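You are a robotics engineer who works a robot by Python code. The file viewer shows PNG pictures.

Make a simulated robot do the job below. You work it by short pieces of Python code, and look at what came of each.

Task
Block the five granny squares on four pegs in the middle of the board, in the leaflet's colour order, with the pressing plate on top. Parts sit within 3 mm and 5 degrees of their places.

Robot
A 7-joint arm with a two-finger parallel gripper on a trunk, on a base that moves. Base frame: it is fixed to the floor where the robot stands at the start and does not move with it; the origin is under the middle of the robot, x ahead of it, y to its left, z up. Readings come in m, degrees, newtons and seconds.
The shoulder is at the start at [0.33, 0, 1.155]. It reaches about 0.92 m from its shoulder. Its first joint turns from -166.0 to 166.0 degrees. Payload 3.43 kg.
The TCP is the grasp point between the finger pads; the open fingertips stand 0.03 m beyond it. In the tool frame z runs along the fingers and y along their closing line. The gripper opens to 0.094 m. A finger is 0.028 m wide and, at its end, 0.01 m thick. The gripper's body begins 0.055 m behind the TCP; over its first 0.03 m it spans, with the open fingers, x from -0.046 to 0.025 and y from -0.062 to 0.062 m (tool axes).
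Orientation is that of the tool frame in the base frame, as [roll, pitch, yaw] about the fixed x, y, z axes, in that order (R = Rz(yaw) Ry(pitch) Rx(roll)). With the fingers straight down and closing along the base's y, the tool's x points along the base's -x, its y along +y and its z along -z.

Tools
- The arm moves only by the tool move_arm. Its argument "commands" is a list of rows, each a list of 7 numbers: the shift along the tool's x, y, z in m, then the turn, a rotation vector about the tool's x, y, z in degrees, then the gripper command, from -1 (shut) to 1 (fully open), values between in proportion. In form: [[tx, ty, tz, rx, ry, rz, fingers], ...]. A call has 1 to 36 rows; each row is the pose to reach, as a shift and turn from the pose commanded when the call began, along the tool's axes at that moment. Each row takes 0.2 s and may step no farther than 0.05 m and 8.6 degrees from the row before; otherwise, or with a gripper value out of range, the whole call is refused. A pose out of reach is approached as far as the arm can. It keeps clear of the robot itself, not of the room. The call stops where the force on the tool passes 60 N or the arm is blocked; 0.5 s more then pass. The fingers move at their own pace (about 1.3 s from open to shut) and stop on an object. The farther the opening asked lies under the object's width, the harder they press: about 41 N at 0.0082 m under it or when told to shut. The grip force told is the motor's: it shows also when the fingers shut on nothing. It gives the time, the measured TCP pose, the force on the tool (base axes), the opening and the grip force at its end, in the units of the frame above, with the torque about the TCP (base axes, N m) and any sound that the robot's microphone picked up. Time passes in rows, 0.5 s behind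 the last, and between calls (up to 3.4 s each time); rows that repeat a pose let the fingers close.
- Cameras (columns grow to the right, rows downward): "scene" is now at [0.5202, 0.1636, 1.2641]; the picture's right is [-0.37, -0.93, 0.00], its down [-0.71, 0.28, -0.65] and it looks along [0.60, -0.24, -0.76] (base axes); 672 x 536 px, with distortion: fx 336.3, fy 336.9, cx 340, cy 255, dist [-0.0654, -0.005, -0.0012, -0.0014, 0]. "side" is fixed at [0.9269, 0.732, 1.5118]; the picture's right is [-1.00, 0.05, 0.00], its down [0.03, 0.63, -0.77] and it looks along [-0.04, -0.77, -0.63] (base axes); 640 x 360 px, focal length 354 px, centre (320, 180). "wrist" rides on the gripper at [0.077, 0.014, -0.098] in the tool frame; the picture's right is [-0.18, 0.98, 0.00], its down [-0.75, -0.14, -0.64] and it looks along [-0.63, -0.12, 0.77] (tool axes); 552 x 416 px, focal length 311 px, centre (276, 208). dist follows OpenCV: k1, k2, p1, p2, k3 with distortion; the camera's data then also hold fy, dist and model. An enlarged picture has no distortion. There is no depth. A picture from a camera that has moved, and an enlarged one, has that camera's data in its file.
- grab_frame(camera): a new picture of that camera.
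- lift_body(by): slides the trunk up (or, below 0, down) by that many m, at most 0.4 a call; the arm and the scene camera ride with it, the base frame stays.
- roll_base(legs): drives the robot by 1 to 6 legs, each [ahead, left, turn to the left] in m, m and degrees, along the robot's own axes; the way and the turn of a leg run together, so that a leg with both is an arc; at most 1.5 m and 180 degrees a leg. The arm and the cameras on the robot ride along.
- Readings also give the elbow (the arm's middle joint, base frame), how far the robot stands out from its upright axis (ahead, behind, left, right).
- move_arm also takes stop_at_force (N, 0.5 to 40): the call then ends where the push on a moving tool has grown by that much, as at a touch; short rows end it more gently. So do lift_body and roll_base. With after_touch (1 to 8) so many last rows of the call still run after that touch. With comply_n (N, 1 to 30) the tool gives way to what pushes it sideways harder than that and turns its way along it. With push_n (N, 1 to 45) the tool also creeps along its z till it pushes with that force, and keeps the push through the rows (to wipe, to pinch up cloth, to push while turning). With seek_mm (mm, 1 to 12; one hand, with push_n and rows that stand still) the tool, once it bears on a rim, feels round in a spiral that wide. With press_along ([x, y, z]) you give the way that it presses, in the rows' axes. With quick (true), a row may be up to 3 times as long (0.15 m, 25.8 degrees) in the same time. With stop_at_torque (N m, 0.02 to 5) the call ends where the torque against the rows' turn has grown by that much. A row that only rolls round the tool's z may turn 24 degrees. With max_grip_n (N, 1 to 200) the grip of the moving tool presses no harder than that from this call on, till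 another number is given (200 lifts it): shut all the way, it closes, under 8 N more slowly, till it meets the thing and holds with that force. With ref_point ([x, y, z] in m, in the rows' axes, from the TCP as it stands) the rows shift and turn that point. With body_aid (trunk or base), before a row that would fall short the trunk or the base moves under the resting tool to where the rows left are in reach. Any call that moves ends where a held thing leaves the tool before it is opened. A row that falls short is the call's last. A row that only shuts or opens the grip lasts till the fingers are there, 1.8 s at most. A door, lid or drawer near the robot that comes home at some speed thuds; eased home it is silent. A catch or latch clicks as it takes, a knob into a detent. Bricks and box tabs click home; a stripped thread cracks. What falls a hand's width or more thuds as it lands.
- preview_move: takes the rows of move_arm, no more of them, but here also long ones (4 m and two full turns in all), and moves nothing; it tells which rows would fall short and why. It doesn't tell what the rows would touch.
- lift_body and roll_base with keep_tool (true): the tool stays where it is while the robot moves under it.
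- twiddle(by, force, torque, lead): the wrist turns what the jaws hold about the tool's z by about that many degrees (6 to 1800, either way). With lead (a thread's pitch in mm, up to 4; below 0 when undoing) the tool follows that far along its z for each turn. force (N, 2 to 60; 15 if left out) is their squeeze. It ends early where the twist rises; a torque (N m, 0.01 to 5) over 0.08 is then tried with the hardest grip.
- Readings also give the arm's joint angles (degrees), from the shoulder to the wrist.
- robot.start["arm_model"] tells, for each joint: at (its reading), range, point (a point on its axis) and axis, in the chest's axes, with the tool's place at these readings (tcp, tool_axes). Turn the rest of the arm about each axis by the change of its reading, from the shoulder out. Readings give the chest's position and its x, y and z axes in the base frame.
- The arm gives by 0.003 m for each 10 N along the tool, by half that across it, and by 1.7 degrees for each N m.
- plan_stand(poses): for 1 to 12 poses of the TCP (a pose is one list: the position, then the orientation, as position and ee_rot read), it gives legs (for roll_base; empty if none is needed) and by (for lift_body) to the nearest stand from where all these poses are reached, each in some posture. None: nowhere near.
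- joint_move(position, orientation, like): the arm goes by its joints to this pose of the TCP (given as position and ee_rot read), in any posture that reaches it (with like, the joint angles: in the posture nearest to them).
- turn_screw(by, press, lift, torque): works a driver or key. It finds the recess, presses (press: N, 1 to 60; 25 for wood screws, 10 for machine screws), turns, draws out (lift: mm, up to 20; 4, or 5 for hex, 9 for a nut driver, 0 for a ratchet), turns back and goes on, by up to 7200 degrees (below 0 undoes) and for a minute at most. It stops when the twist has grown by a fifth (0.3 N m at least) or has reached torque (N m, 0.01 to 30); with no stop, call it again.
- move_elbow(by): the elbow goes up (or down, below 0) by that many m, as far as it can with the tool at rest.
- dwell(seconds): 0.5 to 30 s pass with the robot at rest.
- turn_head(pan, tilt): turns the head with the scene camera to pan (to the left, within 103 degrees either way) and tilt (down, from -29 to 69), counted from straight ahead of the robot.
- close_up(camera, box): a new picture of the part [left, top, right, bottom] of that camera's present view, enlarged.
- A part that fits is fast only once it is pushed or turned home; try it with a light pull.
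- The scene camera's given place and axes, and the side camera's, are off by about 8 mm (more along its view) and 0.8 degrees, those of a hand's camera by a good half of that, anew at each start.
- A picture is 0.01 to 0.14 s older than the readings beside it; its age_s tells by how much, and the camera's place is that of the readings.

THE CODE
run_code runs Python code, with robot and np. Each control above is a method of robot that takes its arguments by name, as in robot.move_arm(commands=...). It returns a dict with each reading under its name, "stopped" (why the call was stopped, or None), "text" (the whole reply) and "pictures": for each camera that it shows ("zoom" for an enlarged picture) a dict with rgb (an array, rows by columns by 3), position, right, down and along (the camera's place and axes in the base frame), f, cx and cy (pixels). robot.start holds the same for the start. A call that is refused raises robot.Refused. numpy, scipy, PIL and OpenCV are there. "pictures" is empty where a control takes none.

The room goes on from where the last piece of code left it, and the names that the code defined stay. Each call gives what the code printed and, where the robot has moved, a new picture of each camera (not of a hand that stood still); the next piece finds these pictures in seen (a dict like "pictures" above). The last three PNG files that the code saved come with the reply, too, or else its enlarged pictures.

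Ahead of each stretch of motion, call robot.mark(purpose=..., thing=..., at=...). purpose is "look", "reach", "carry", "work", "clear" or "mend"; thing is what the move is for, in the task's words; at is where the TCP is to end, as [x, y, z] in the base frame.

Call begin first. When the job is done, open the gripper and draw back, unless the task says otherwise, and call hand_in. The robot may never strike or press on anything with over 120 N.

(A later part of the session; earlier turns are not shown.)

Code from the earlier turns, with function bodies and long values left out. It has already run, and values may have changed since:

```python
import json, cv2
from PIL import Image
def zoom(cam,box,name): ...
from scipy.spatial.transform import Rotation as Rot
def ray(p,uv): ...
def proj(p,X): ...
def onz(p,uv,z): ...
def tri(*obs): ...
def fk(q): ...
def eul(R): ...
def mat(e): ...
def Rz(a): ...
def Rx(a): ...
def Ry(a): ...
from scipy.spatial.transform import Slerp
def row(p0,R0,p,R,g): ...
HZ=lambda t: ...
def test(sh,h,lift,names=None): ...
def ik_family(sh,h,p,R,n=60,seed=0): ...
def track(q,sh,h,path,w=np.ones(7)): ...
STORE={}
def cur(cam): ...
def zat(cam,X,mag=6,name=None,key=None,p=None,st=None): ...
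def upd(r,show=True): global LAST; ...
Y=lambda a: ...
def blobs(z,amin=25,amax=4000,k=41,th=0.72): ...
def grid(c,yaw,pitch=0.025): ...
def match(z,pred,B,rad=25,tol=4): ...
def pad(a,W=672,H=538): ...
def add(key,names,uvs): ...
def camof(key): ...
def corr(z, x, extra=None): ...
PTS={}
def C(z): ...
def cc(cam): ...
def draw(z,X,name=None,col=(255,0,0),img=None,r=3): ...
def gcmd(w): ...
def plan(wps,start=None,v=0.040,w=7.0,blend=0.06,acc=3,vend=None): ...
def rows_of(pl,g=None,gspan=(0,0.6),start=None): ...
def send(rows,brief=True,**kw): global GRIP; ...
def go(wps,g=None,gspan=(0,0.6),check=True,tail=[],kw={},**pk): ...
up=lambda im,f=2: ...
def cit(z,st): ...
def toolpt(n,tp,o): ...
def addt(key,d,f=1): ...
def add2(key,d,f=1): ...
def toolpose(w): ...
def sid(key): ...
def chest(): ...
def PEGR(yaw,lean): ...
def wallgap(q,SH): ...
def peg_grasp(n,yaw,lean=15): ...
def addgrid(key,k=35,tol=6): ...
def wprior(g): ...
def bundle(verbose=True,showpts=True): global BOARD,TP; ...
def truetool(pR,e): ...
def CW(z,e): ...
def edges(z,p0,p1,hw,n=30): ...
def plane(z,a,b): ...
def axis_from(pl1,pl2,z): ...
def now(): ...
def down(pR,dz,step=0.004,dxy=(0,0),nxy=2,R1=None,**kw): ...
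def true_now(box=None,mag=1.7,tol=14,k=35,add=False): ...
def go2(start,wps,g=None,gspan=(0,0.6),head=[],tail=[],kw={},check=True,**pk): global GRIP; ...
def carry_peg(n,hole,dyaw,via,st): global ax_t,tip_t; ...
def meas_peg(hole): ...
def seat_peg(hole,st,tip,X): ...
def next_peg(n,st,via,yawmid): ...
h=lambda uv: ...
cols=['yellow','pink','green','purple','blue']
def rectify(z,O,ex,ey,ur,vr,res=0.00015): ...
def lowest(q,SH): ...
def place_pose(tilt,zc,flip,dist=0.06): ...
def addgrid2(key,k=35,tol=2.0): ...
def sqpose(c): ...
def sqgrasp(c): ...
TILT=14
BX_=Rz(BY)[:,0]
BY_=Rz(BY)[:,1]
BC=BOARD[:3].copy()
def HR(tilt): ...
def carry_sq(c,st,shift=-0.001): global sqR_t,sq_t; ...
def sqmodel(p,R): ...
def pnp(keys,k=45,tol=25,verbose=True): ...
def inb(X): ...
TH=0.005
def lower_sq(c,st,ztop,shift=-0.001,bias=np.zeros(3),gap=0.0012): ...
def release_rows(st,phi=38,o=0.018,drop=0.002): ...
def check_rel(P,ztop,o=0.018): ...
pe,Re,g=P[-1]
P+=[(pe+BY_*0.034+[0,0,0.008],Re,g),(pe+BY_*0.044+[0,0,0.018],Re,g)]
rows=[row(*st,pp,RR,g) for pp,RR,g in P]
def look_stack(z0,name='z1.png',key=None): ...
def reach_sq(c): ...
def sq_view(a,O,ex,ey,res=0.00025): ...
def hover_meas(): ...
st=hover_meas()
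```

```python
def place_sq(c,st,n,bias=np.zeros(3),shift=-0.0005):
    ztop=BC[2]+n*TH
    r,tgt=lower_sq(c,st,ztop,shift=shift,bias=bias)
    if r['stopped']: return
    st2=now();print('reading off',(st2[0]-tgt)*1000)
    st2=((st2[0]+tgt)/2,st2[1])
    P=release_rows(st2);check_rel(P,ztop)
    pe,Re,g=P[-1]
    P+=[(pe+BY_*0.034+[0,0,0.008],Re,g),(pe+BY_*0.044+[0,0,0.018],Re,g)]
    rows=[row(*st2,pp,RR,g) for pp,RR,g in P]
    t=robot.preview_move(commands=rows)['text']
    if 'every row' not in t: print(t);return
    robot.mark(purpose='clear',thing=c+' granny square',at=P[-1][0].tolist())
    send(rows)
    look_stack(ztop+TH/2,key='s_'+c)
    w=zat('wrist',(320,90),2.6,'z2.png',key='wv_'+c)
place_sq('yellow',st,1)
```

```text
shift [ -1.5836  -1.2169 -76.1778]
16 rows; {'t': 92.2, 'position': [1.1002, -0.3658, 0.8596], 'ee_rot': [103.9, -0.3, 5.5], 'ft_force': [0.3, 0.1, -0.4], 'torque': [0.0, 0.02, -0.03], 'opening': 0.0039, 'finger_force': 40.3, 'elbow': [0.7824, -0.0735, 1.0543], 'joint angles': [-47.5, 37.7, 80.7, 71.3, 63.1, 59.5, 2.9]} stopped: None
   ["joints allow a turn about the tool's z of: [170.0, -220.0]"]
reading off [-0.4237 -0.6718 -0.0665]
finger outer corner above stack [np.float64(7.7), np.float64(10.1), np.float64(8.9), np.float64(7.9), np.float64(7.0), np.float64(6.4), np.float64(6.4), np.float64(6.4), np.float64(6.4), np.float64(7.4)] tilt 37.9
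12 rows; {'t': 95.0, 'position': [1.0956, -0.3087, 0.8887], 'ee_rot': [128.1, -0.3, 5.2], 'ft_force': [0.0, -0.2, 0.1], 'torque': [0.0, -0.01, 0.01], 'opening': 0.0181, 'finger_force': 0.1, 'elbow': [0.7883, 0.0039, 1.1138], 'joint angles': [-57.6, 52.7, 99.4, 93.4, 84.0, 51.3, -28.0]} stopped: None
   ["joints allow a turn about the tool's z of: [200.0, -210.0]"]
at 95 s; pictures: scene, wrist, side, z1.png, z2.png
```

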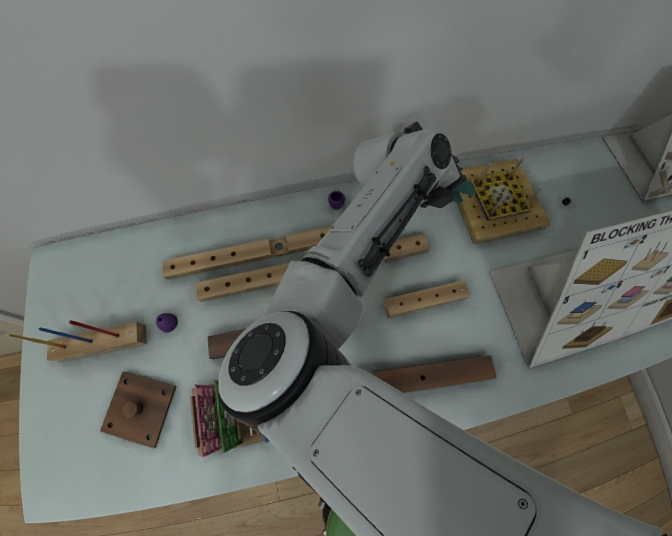

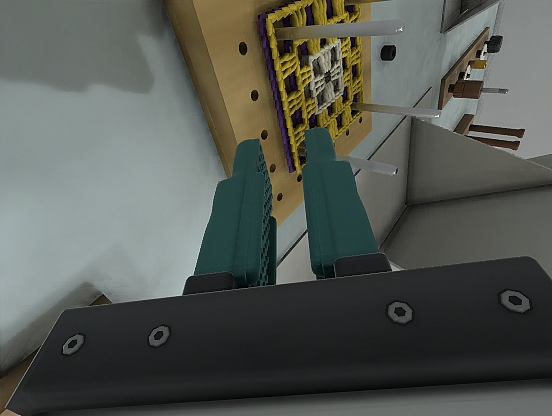

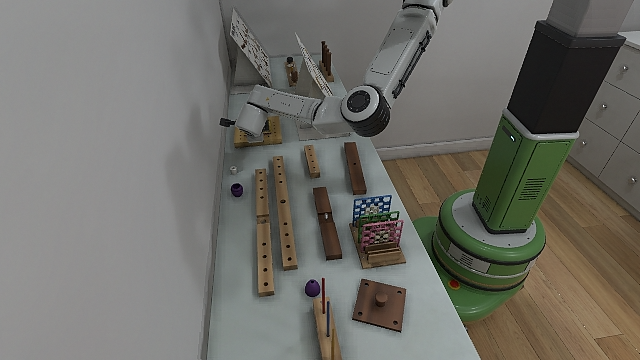

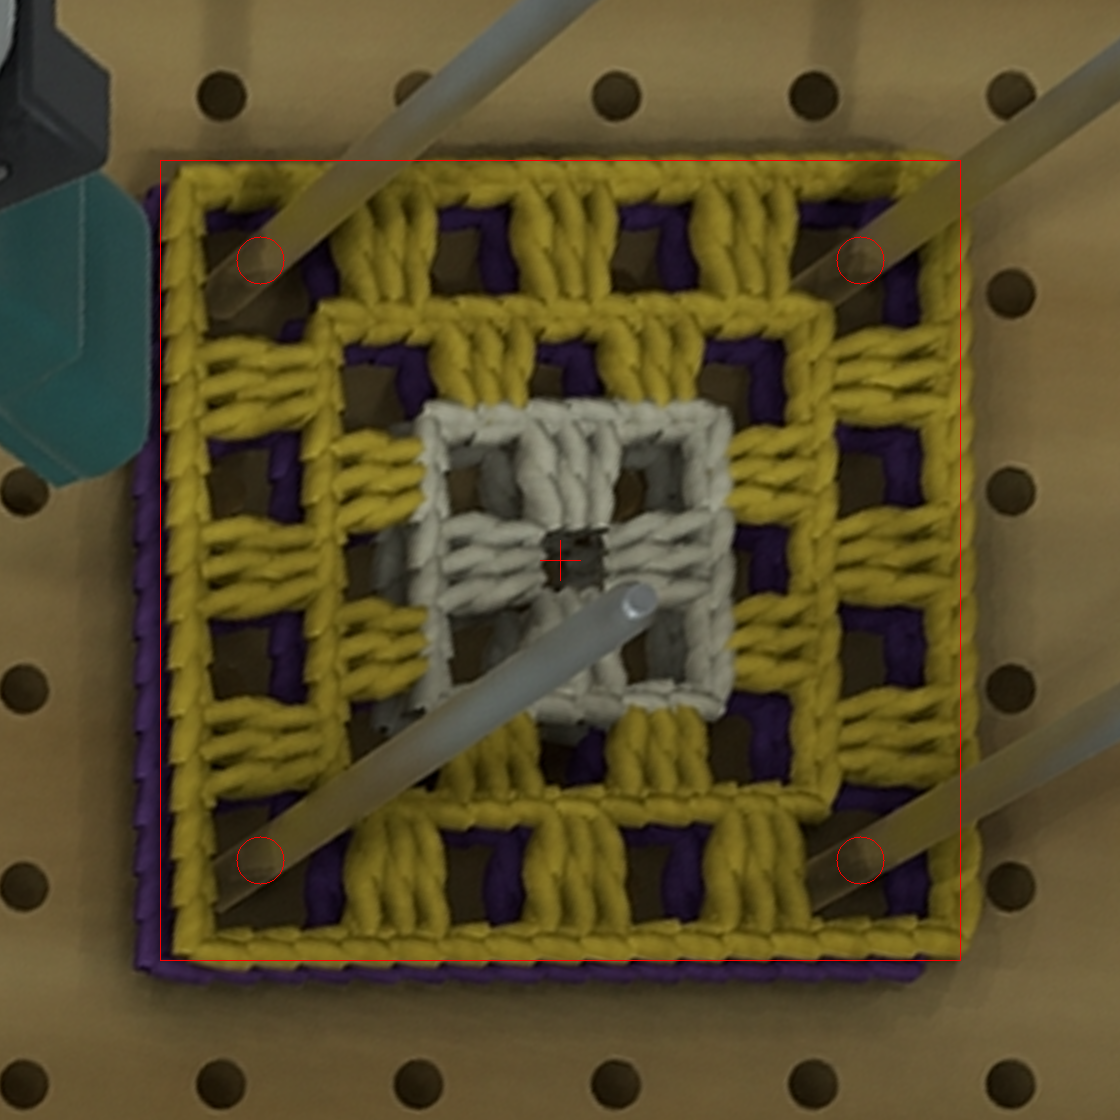

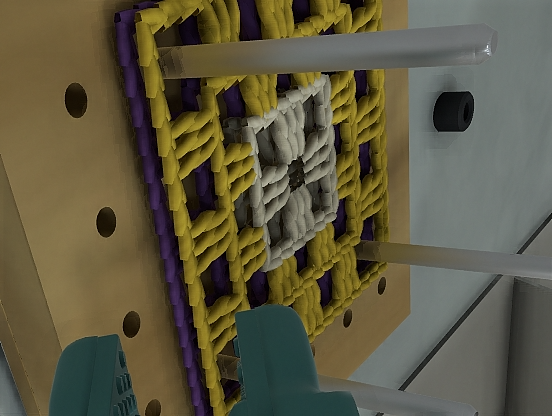

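```python
st,pg=reach_sq('blue')
b=zat('side',BC+[0,0,0.01],6);Image.fromarray(up(b['rgb'])).save('z2.png')
```

```text
pnp n 8 mm [ 0.07 -0.76 -1.32] deg [-0.02  0.01 -0.03] med res 0.037873221801902446
rows 19 side offset of low tips 0.0
19 rows; {'t': 99.2, 'position': [0.7654, 0.0766, 0.9209], 'ee_rot': [180.0, -0.1, 5.8], 'ft_force': [-0.3, 0.8, 0.1], 'torque': [0.02, 0.03, 0.02], 'opening': 0.0181, 'finger_force': 0.0, 'elbow': [0.4685, 0.1216, 1.2927], 'joint angles': [-115.5, 84.3, 132.8, 131.7, 125.8, 63.9, -32.9]} stopped: None
   ["joints allow a turn about the tool's z of: [220.0, -180.0]"]
off [ 0.      0.0011 -0.0007] [ 0.0367 -0.1345 -0.0531]
at 99 s; pictures: scene, wrist, side, z1.png, z2.png
```

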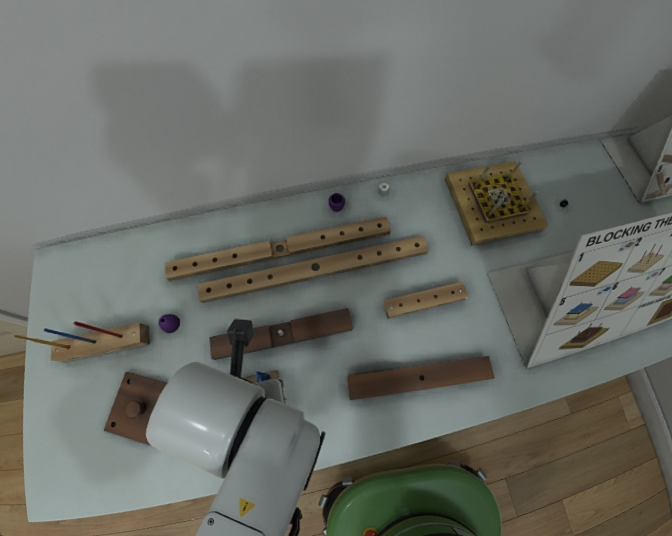

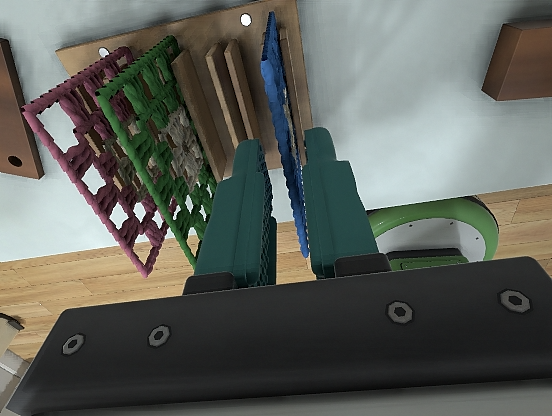

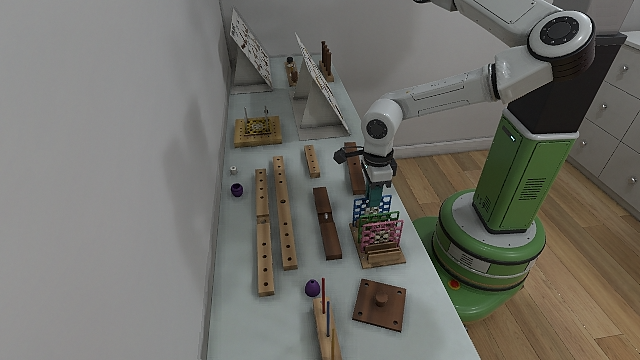

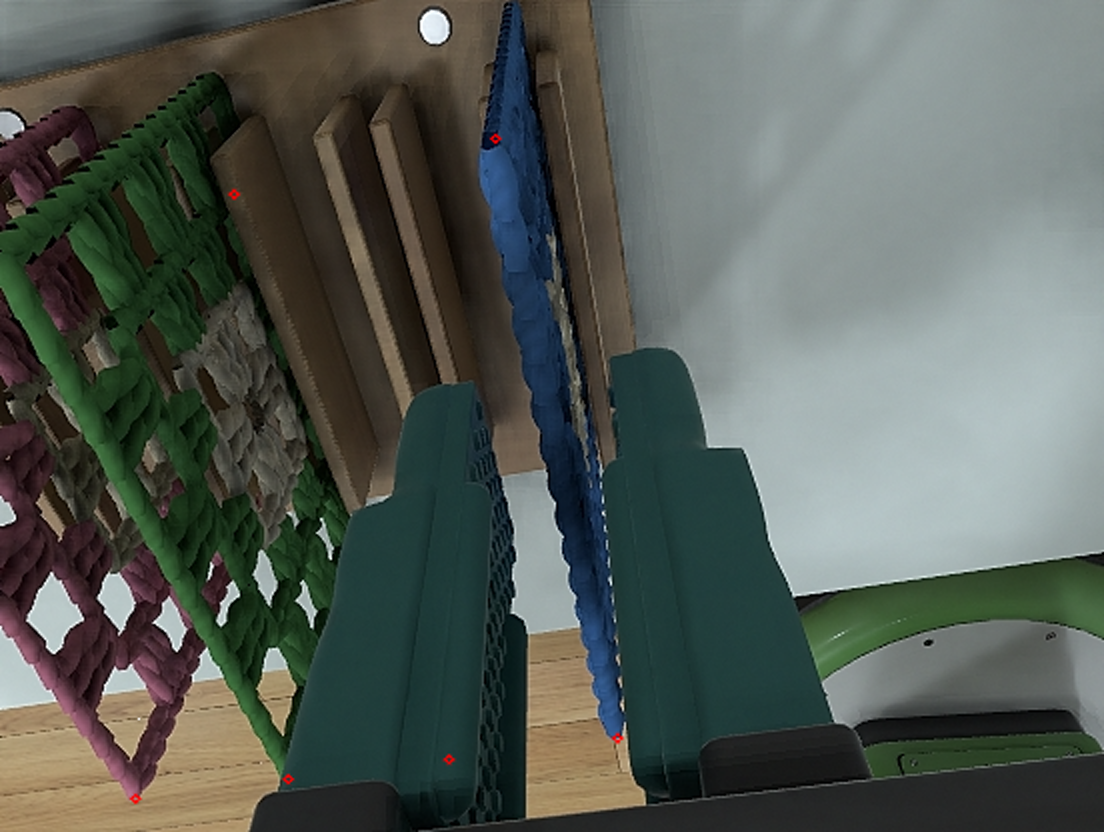

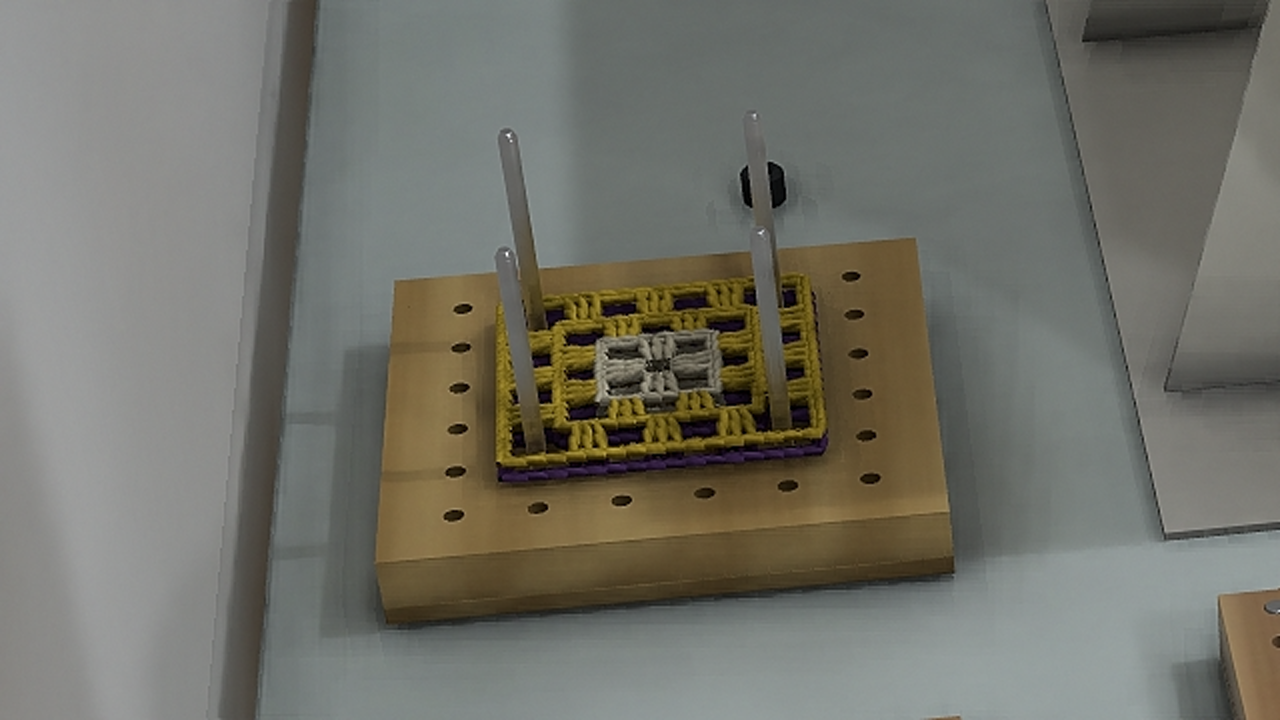

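```python
ay=C(STORE['s_yellow']);Xc=np.array([BC[0],BC[1],BC[2]+0.0075])-BY_*(575-560)*0.000125-BX_*(559-560)*0.000125
Xy,e_=tri((ay,proj(ay,Xc)[0]),(C(b),h((657,366))));print('yellow centre',inb(Xy)*1000,e_)
hov,Rp=carry_sq('blue',((st[0]+pg)/2,st[1]))
st=hover_meas()
```

```text
yellow centre [[-0.0527 -1.5939  7.933 ]] [0.0, 0.0]
1 rows; {'t': 100.2, 'position': [0.7655, 0.0766, 0.9206], 'ee_rot': [180.0, -0.1, 5.8], 'ft_force': [-0.1, -0.5, -0.2], 'torque': [-0.01, -0.03, -0.01], 'opening': 0.004, 'finger_force': 41.5, 'elbow': [0.4685, 0.1216, 1.2927], 'joint angles': [-115.5, 84.3, 132.8, 131.7, 125.8, 63.9, -32.9]} stopped: None
   ['mean force: [0.05, 0.37, 0.23]', "joints allow a turn about the tool's z of: [220.0, -180.0]"]
rows 22 lowest over pegs 0.9089
22 rows; {'t': 105.0, 'position': [1.1028, -0.3665, 0.9349], 'ee_rot': [104.1, 0.5, 5.2], 'ft_force': [0.1, 0.1, -0.2], 'torque': [-0.03, -0.01, -0.01], 'opening': 0.0039, 'finger_force': 41.0, 'elbow': [0.7877, -0.0363, 1.0898], 'joint angles': [-53.1, 44.3, 88.0, 84.6, 61.4, 53.8, -7.9]} stopped: None
   ["joints allow a turn about the tool's z of: [180.0, -220.0]"]
pnp n 13 mm [-0.37  0.64 -0.36] deg [-0.11  0.12 -0.01] med res 0.0442248565266965
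windows (board frame, mm) [ 0.54 -0.66 95.97]
at 105 s; pictures: scene, wrist, side, z1.png
```

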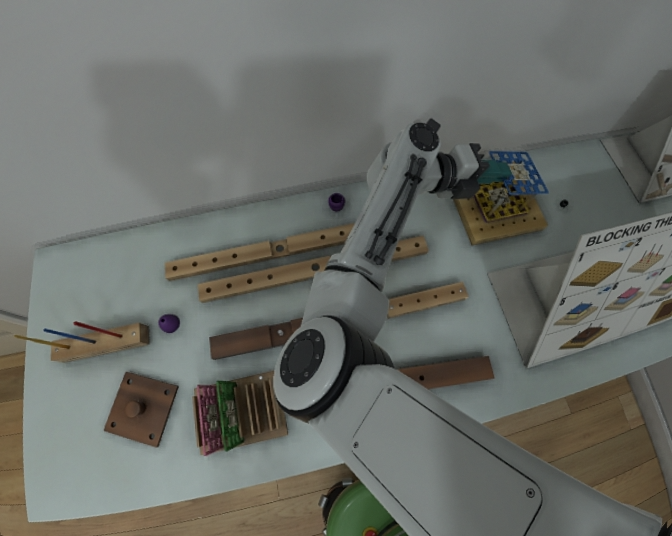

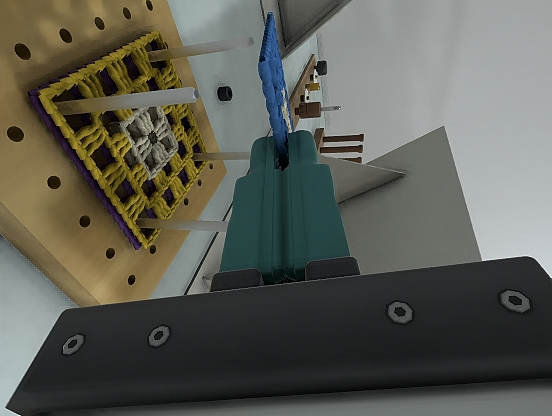

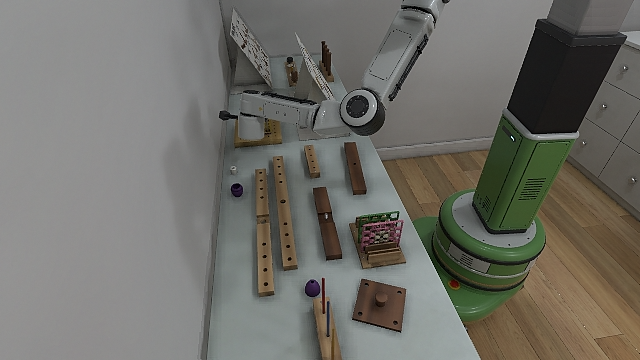

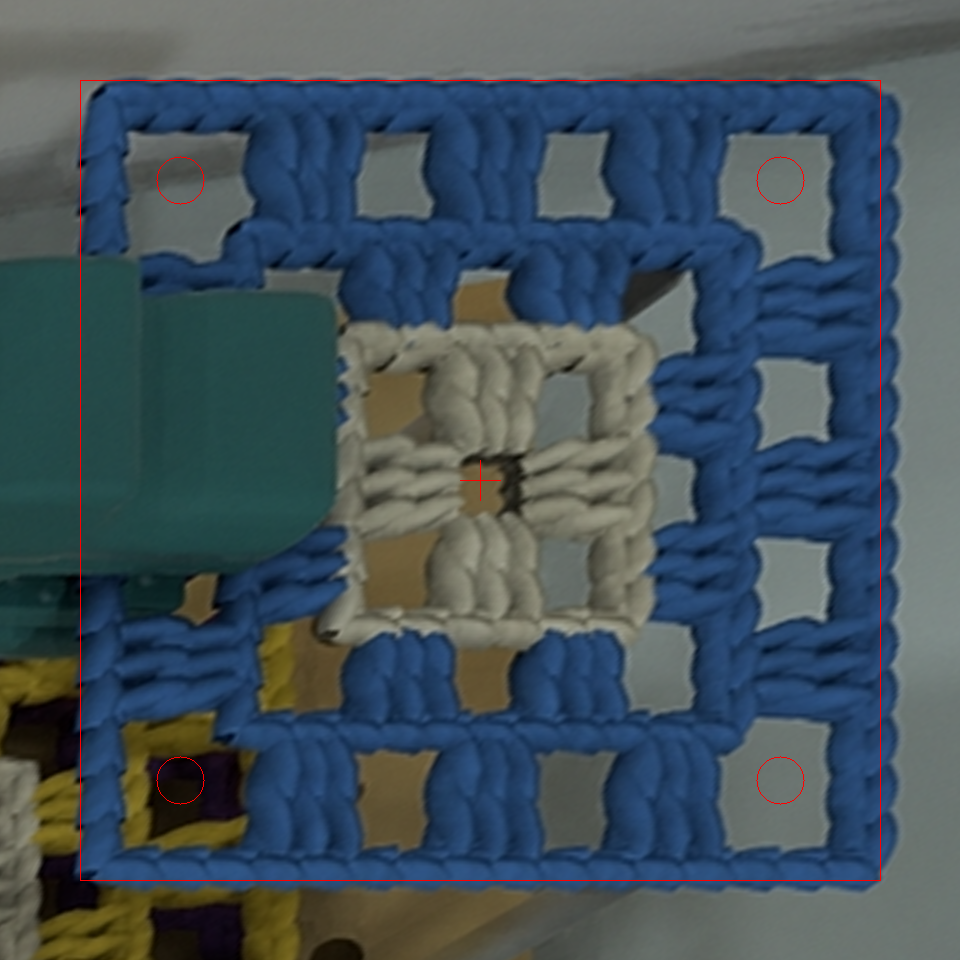

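```python
sq_t=sq_t+np.array([-0.0004,0,0.0008])
place_sq('blue',st,2,shift=0.0)
```

```text
shift [ -0.5821   1.4156 -70.1402]
15 rows; {'t': 108.3, 'position': [1.103, -0.3658, 0.8654], 'ee_rot': [103.9, -0.1, 5.7], 'ft_force': [-0.5, 0.0, 0.7], 'torque': [-0.04, -0.01, 0.01], 'opening': 0.0039, 'finger_force': 40.7, 'elbow': [0.7911, -0.072, 1.0699], 'joint angles': [-46.9, 39.6, 83.1, 69.9, 59.4, 57.9, 4.6]} stopped: None
   ["joints allow a turn about the tool's z of: [170.0, -220.0]"]
reading off [ 0.6485 -0.4231  1.151 ]
finger outer corner above stack [np.float64(8.1), np.float64(10.6), np.float64(9.3), np.float64(8.2), np.float64(7.3), np.float64(6.6), np.float64(6.6), np.float64(6.6), np.float64(6.6), np.float64(7.6)] tilt 38.0
12 rows; {'t': 111.1, 'position': [1.0991, -0.3079, 0.8925], 'ee_rot': [127.9, -0.4, 5.4], 'ft_force': [0.7, 0.2, -0.5], 'torque': [0.01, -0.01, 0.0], 'opening': 0.018, 'finger_force': 0.1, 'elbow': [0.804, 0.0158, 1.1475], 'joint angles': [-55.8, 57.4, 103.8, 92.0, 77.6, 45.6, -25.6]} stopped: None
   ["joints allow a turn about the tool's z of: [200.0, -210.0]"]
at 111 s; pictures: scene, wrist, side, z1.png, z2.png
```

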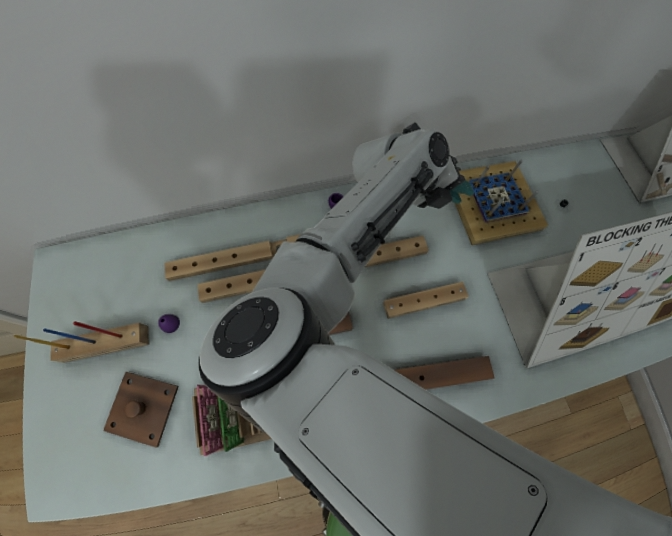

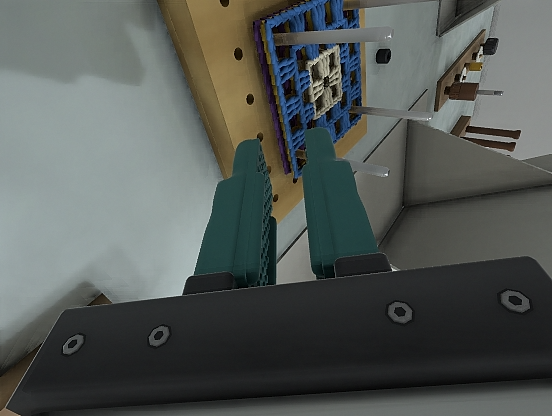

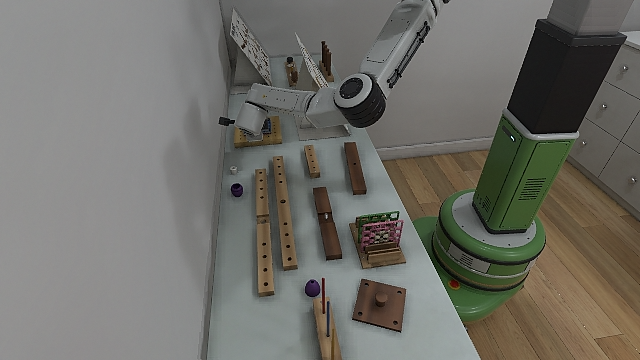

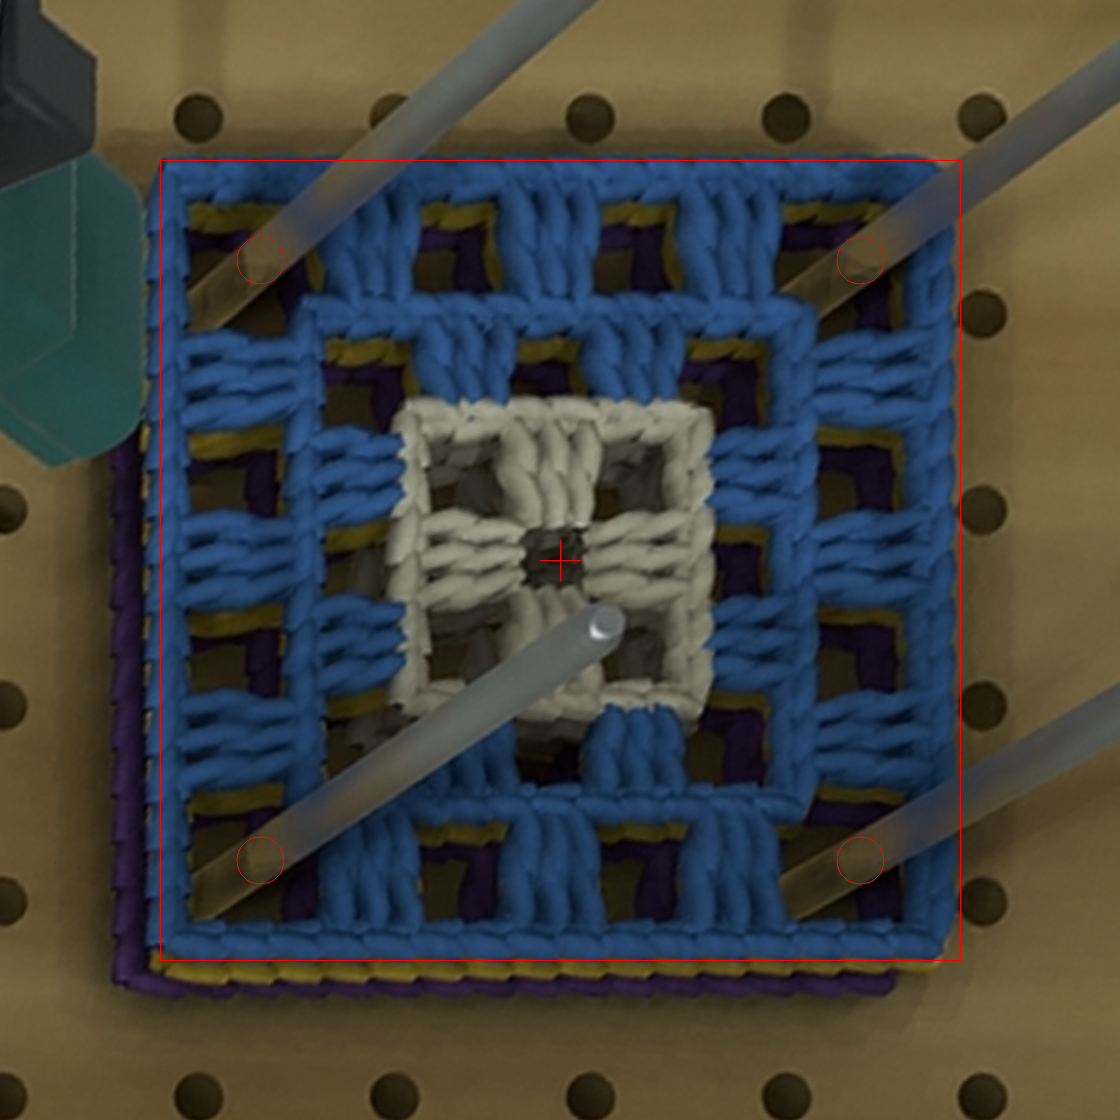

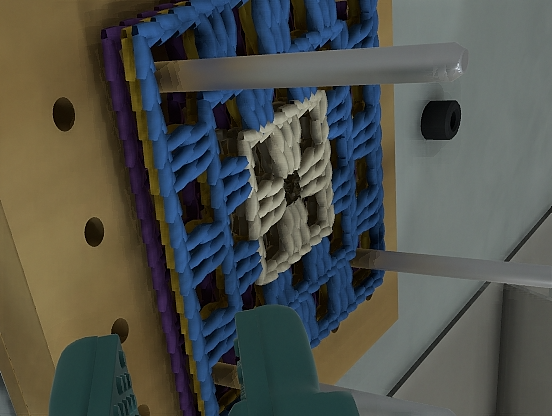

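```python
st,pg=reach_sq('pink')
b=zat('side',BC+[0,0,0.01],6);Image.fromarray(up(b['rgb'])).save('z2.png')
```

```text
pnp n 3 mm [-1.16 -0.33 -0.88] deg [0.01 0.15 0.03] med res 0.017764061852204804
rows 21 side offset of low tips 0.0
21 rows; {'t': 115.7, 'position': [0.7552, 0.1661, 0.9212], 'ee_rot': [-179.9, 0.0, 5.7], 'ft_force': [0.3, 0.6, -0.1], 'torque': [-0.02, 0.01, -0.02], 'opening': 0.018, 'finger_force': 0.0, 'elbow': [0.478, 0.1308, 1.3256], 'joint angles': [-113.6, 89.5, 131.1, 119.4, 113.7, 55.4, -19.2]} stopped: None
   ["joints allow a turn about the tool's z of: [200.0, -200.0]"]
off [ 0.      0.0008 -0.0007] [ 0.0467 -0.0468 -0.2024]
at 116 s; pictures: scene, wrist, side, z1.png, z2.png
```

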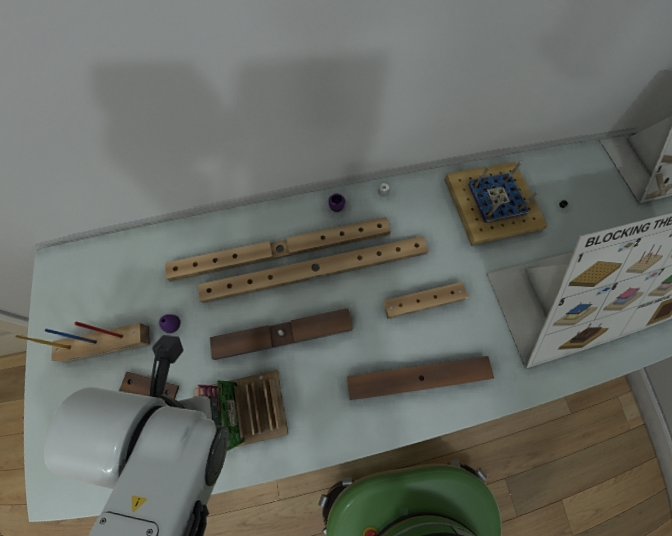

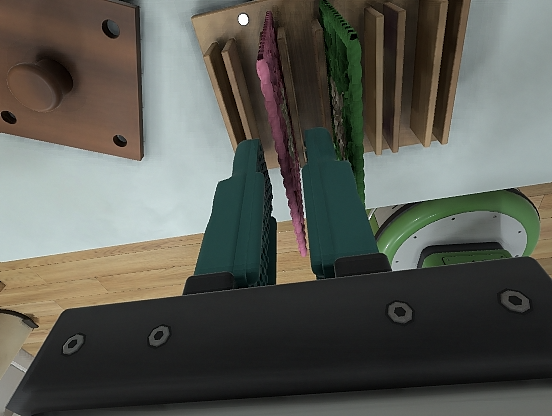

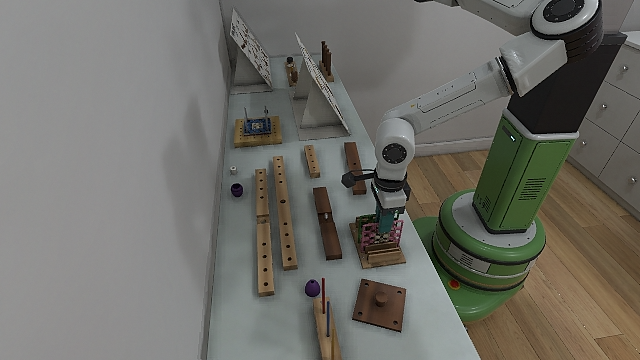

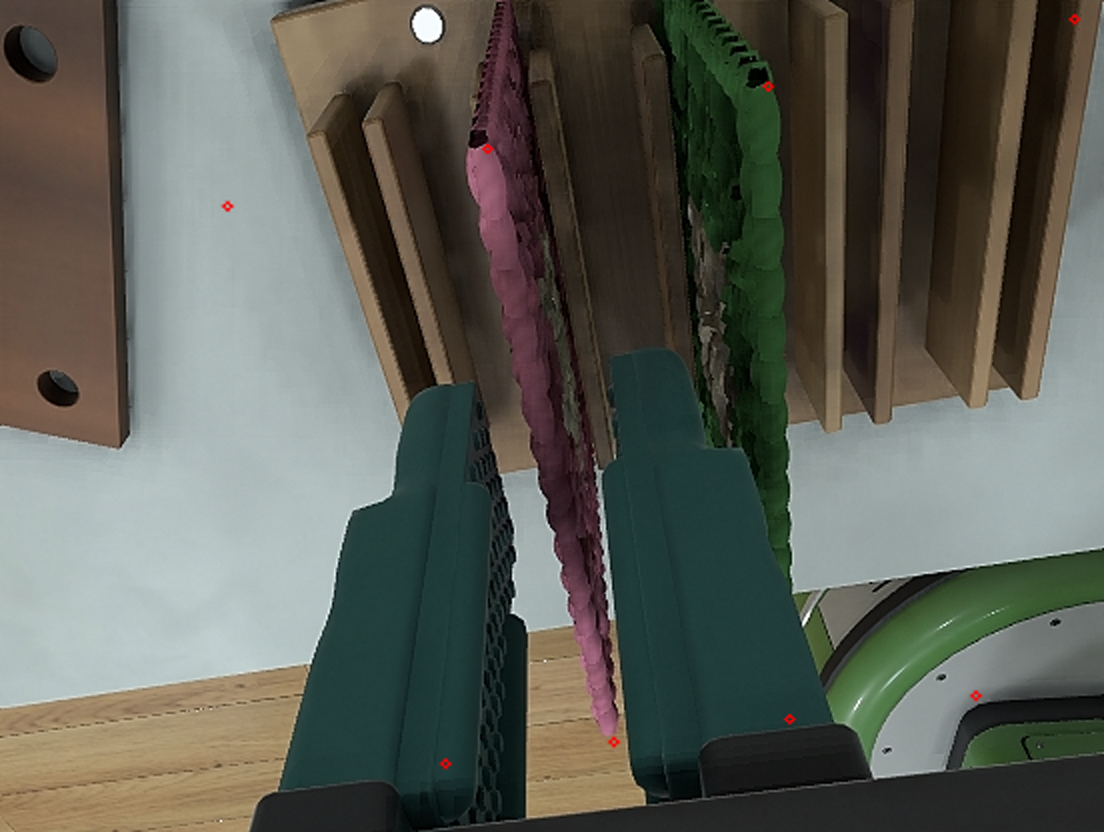

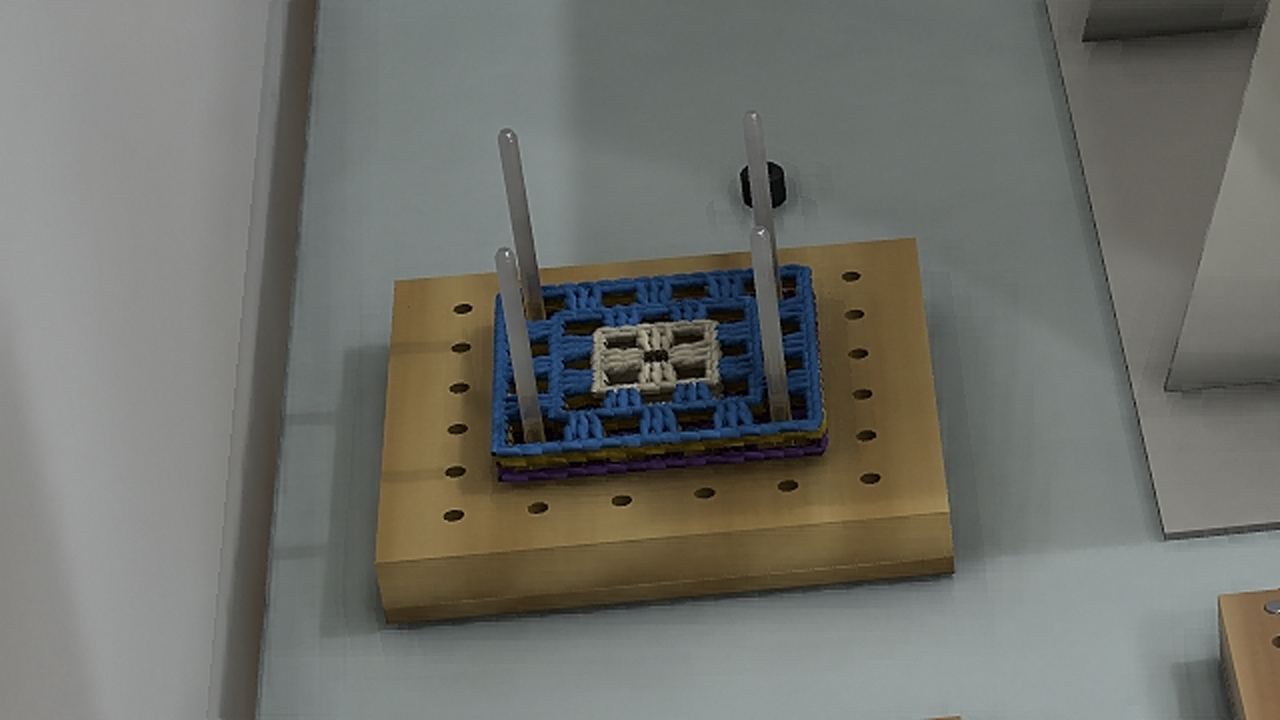

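```python
hov,Rp=carry_sq('pink',((st[0]+pg)/2,st[1]))
st=hover_meas()
```

```text
1 rows; {'t': 116.4, 'position': [0.755, 0.1651, 0.9224], 'ee_rot': [-179.9, 0.0, 5.7], 'ft_force': [0.0, 0.5, -0.1], 'torque': [0.02, 0.02, 0.01], 'opening': 0.0039, 'finger_force': 40.9, 'elbow': [0.478, 0.1308, 1.3256], 'joint angles': [-113.6, 89.6, 131.0, 119.4, 113.6, 55.4, -19.2]} stopped: None
   ['mean force: [-0.06, -0.31, 0.11]', "joints allow a turn about the tool's z of: [200.0, -200.0]"]
rows 23 lowest over pegs 0.9089
23 rows; {'t': 121.5, 'position': [1.1047, -0.3657, 0.9369], 'ee_rot': [104.1, 0.2, 5.4], 'ft_force': [0.7, -0.4, 0.2], 'torque': [0.04, 0.0, 0.0], 'opening': 0.0038, 'finger_force': 40.3, 'elbow': [0.7902, -0.0325, 1.0981], 'joint angles': [-53.1, 46.6, 90.3, 84.6, 58.3, 51.6, -6.5]} stopped: None
   ["joints allow a turn about the tool's z of: [180.0, -220.0]"]
pnp n 10 mm [-0.22  0.61 -0.28] deg [-0.09  0.04 -0.04] med res 0.05318438729616659
windows (board frame, mm) [ 2.29  0.82 97.57]
at 121 s; pictures: scene, wrist, side, z1.png
```

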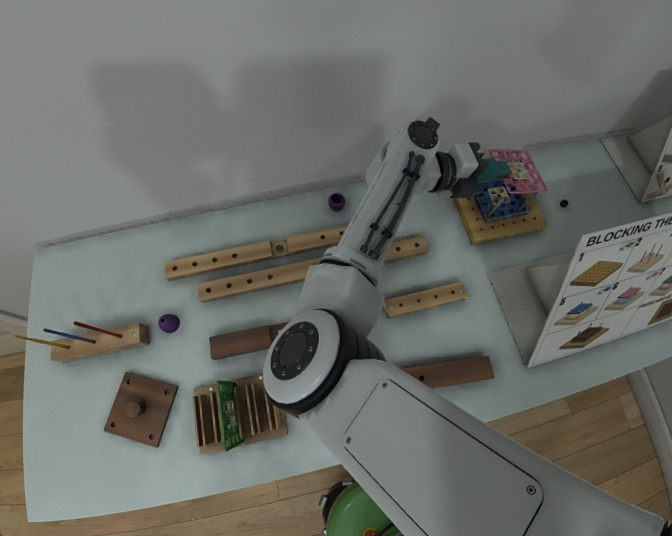

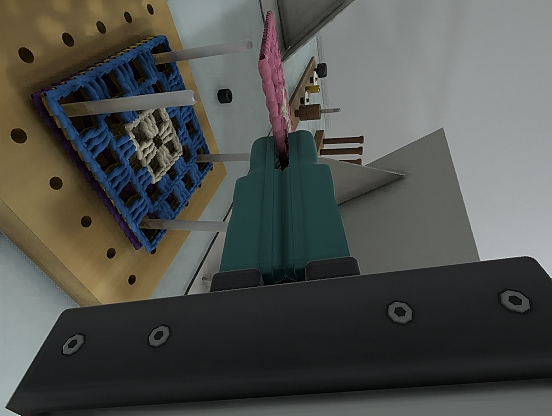

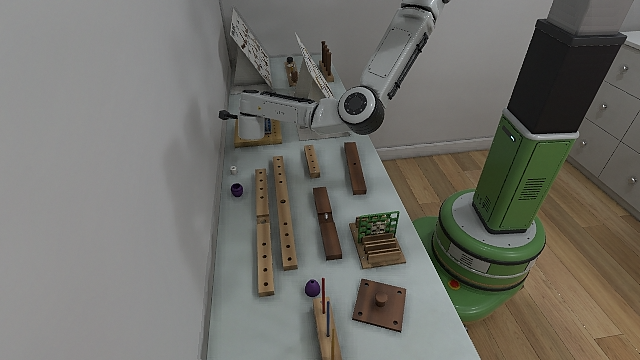

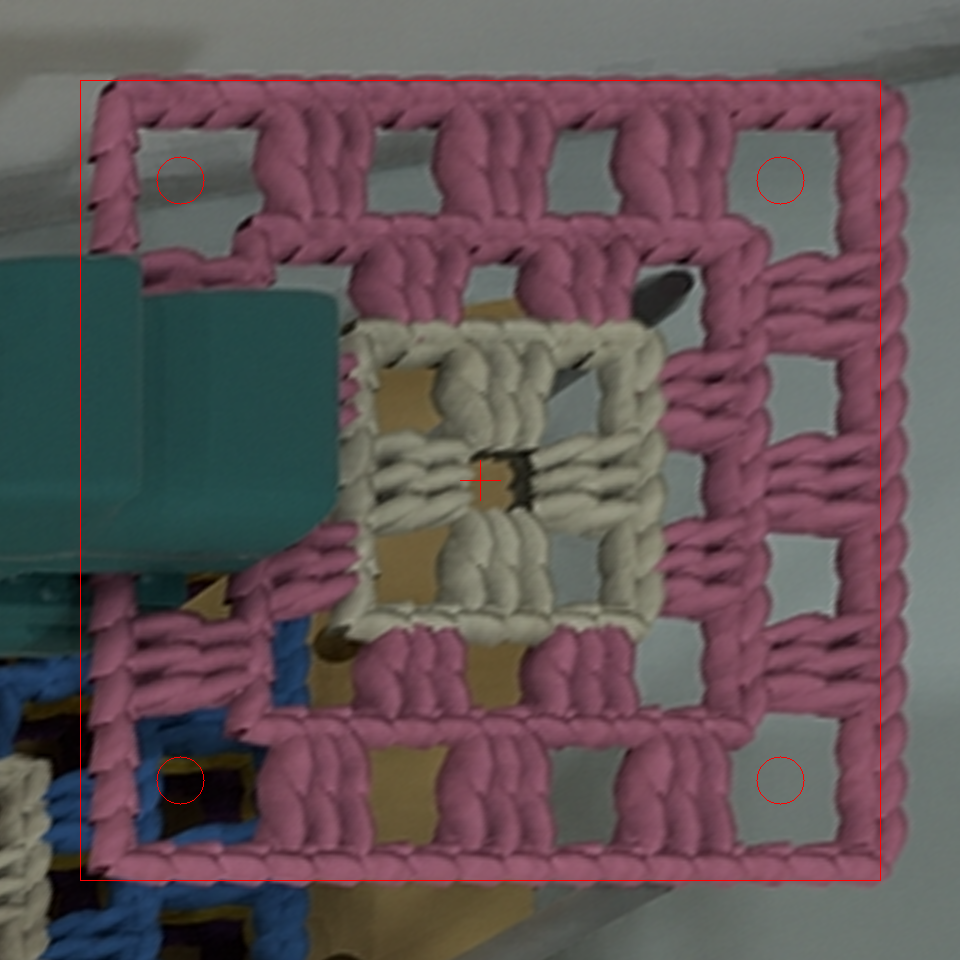

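```python
sq_t=sq_t+np.array([0,0,0.002])
place_sq('pink',st,3,shift=0.0)
```

```text
shift [ -2.3024   0.9327 -66.4574]
14 rows; {'t': 124.6, 'position': [1.1012, -0.3658, 0.8704], 'ee_rot': [104.0, -0.2, 5.6], 'ft_force': [0.1, 0.0, -0.7], 'torque': [0.0, -0.03, 0.0], 'opening': 0.0038, 'finger_force': 41.1, 'elbow': [0.7933, -0.0621, 1.0766], 'joint angles': [-47.7, 41.4, 85.9, 70.9, 56.9, 56.4, 5.0]} stopped: None
   ["joints allow a turn about the tool's z of: [170.0, -220.0]"]
reading off [-0.4234 -0.8458  0.776 ]
finger outer corner above stack [np.float64(8.2), np.float64(10.7), np.float64(9.5), np.float64(8.6), np.float64(7.8), np.float64(7.1), np.float64(7.1), np.float64(7.1), np.float64(7.1), np.float64(8.1)] tilt 38.0
12 rows; {'t': 127.5, 'position': [1.0959, -0.3065, 0.8968], 'ee_rot': [128.0, -0.4, 5.3], 'ft_force': [-1.1, 0.3, -0.2], 'torque': [0.02, -0.05, 0.02], 'opening': 0.0179, 'finger_force': 0.0, 'elbow': [0.8135, 0.018, 1.1661], 'joint angles': [-54.9, 61.0, 106.7, 92.7, 73.5, 42.2, -24.9]} stopped: None
   ["joints allow a turn about the tool's z of: [200.0, -210.0]"]
at 127 s; pictures: scene, wrist, side, z1.png, z2.png
```

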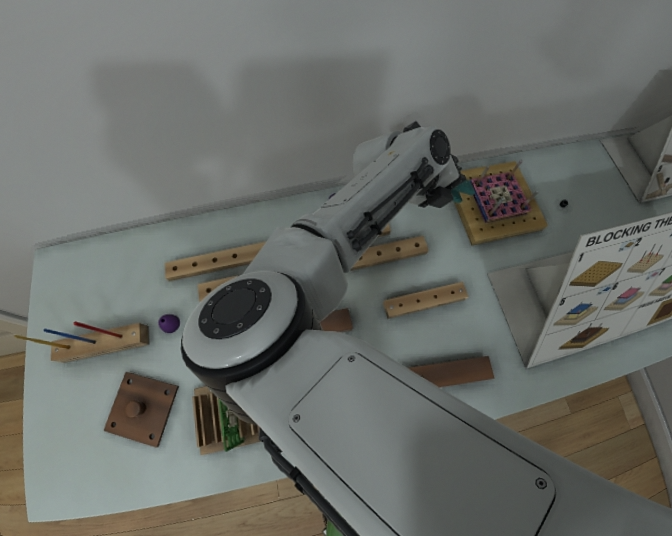

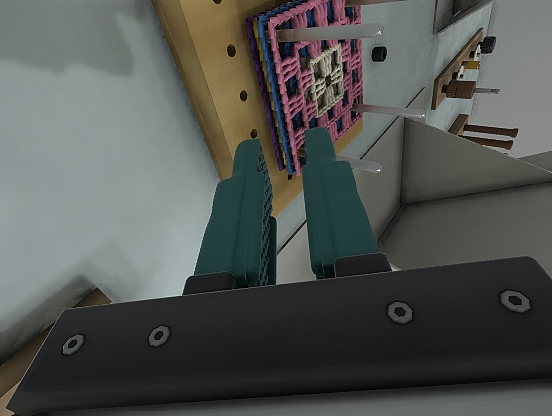

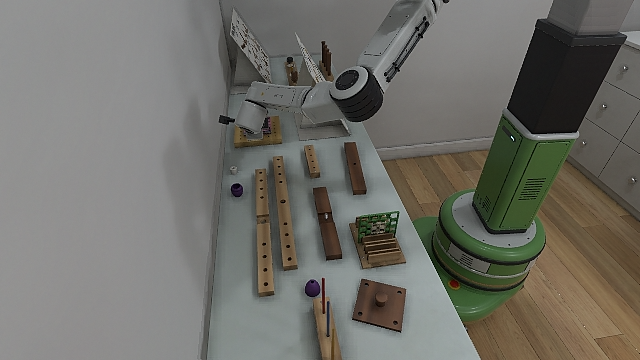

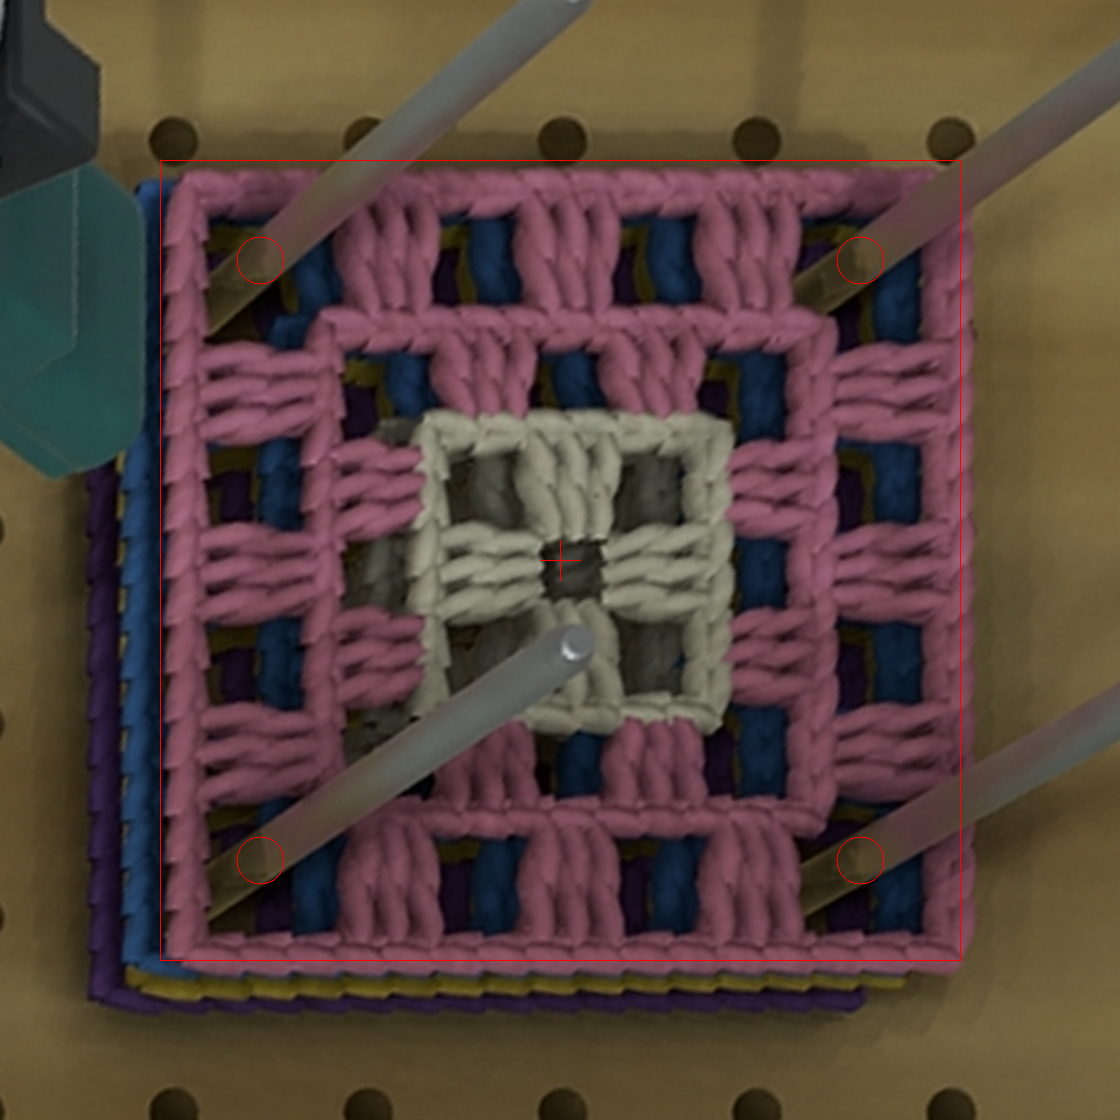

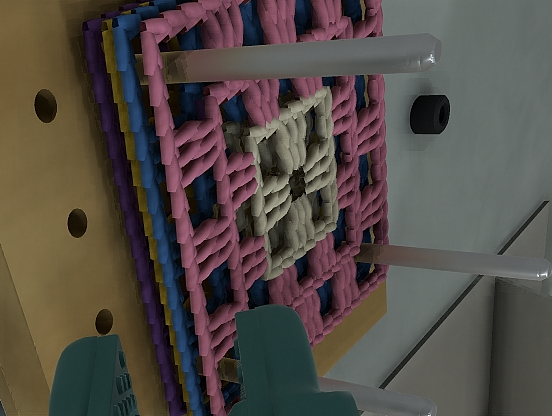

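```python
st,pg=reach_sq('green')
b=C(zat('side',BC+[0,0,0.01],6,key='d_pink'))
def look_side(b,z0,name):
    im,px=rectify(b,np.array([BC[0],BC[1],z0]),-BY_,-BX_,(-.07,.07),(-.07,.07),res=0.000125)
    cv2.rectangle(im,px(-.05,-.05),px(.05,.05),(255,0,0),1)
    cv2.drawMarker(im,px(0,0),(255,0,0),cv2.MARKER_CROSS,40,1)
    Image.fromarray(im).save(name)
look_side(b,BC[2]+3.5*TH,'z2.png')
```

```text
pnp n 2 mm [-1.41 -0.44 -0.18] deg [ 0.03  0.03 -0.06] med res 0.00709748176458902
rows 20 side offset of low tips 0.0
20 rows; {'t': 131.7, 'position': [0.7589, 0.1354, 0.9224], 'ee_rot': [180.0, -0.1, 5.7], 'ft_force': [-0.3, 0.9, 0.3], 'torque': [-0.03, 0.0, -0.03], 'opening': 0.0179, 'finger_force': 0.1, 'elbow': [0.4776, 0.1288, 1.3243], 'joint angles': [-113.5, 89.8, 132.8, 124.1, 117.6, 55.8, -25.1]} stopped: None
   ["joints allow a turn about the tool's z of: [210.0, -190.0]"]
off [-0.0003 -0.0001  0.0005] [-0.0401 -0.1477 -0.1538]
at 132 s; pictures: scene, wrist, side, z1.png, z2.png
```

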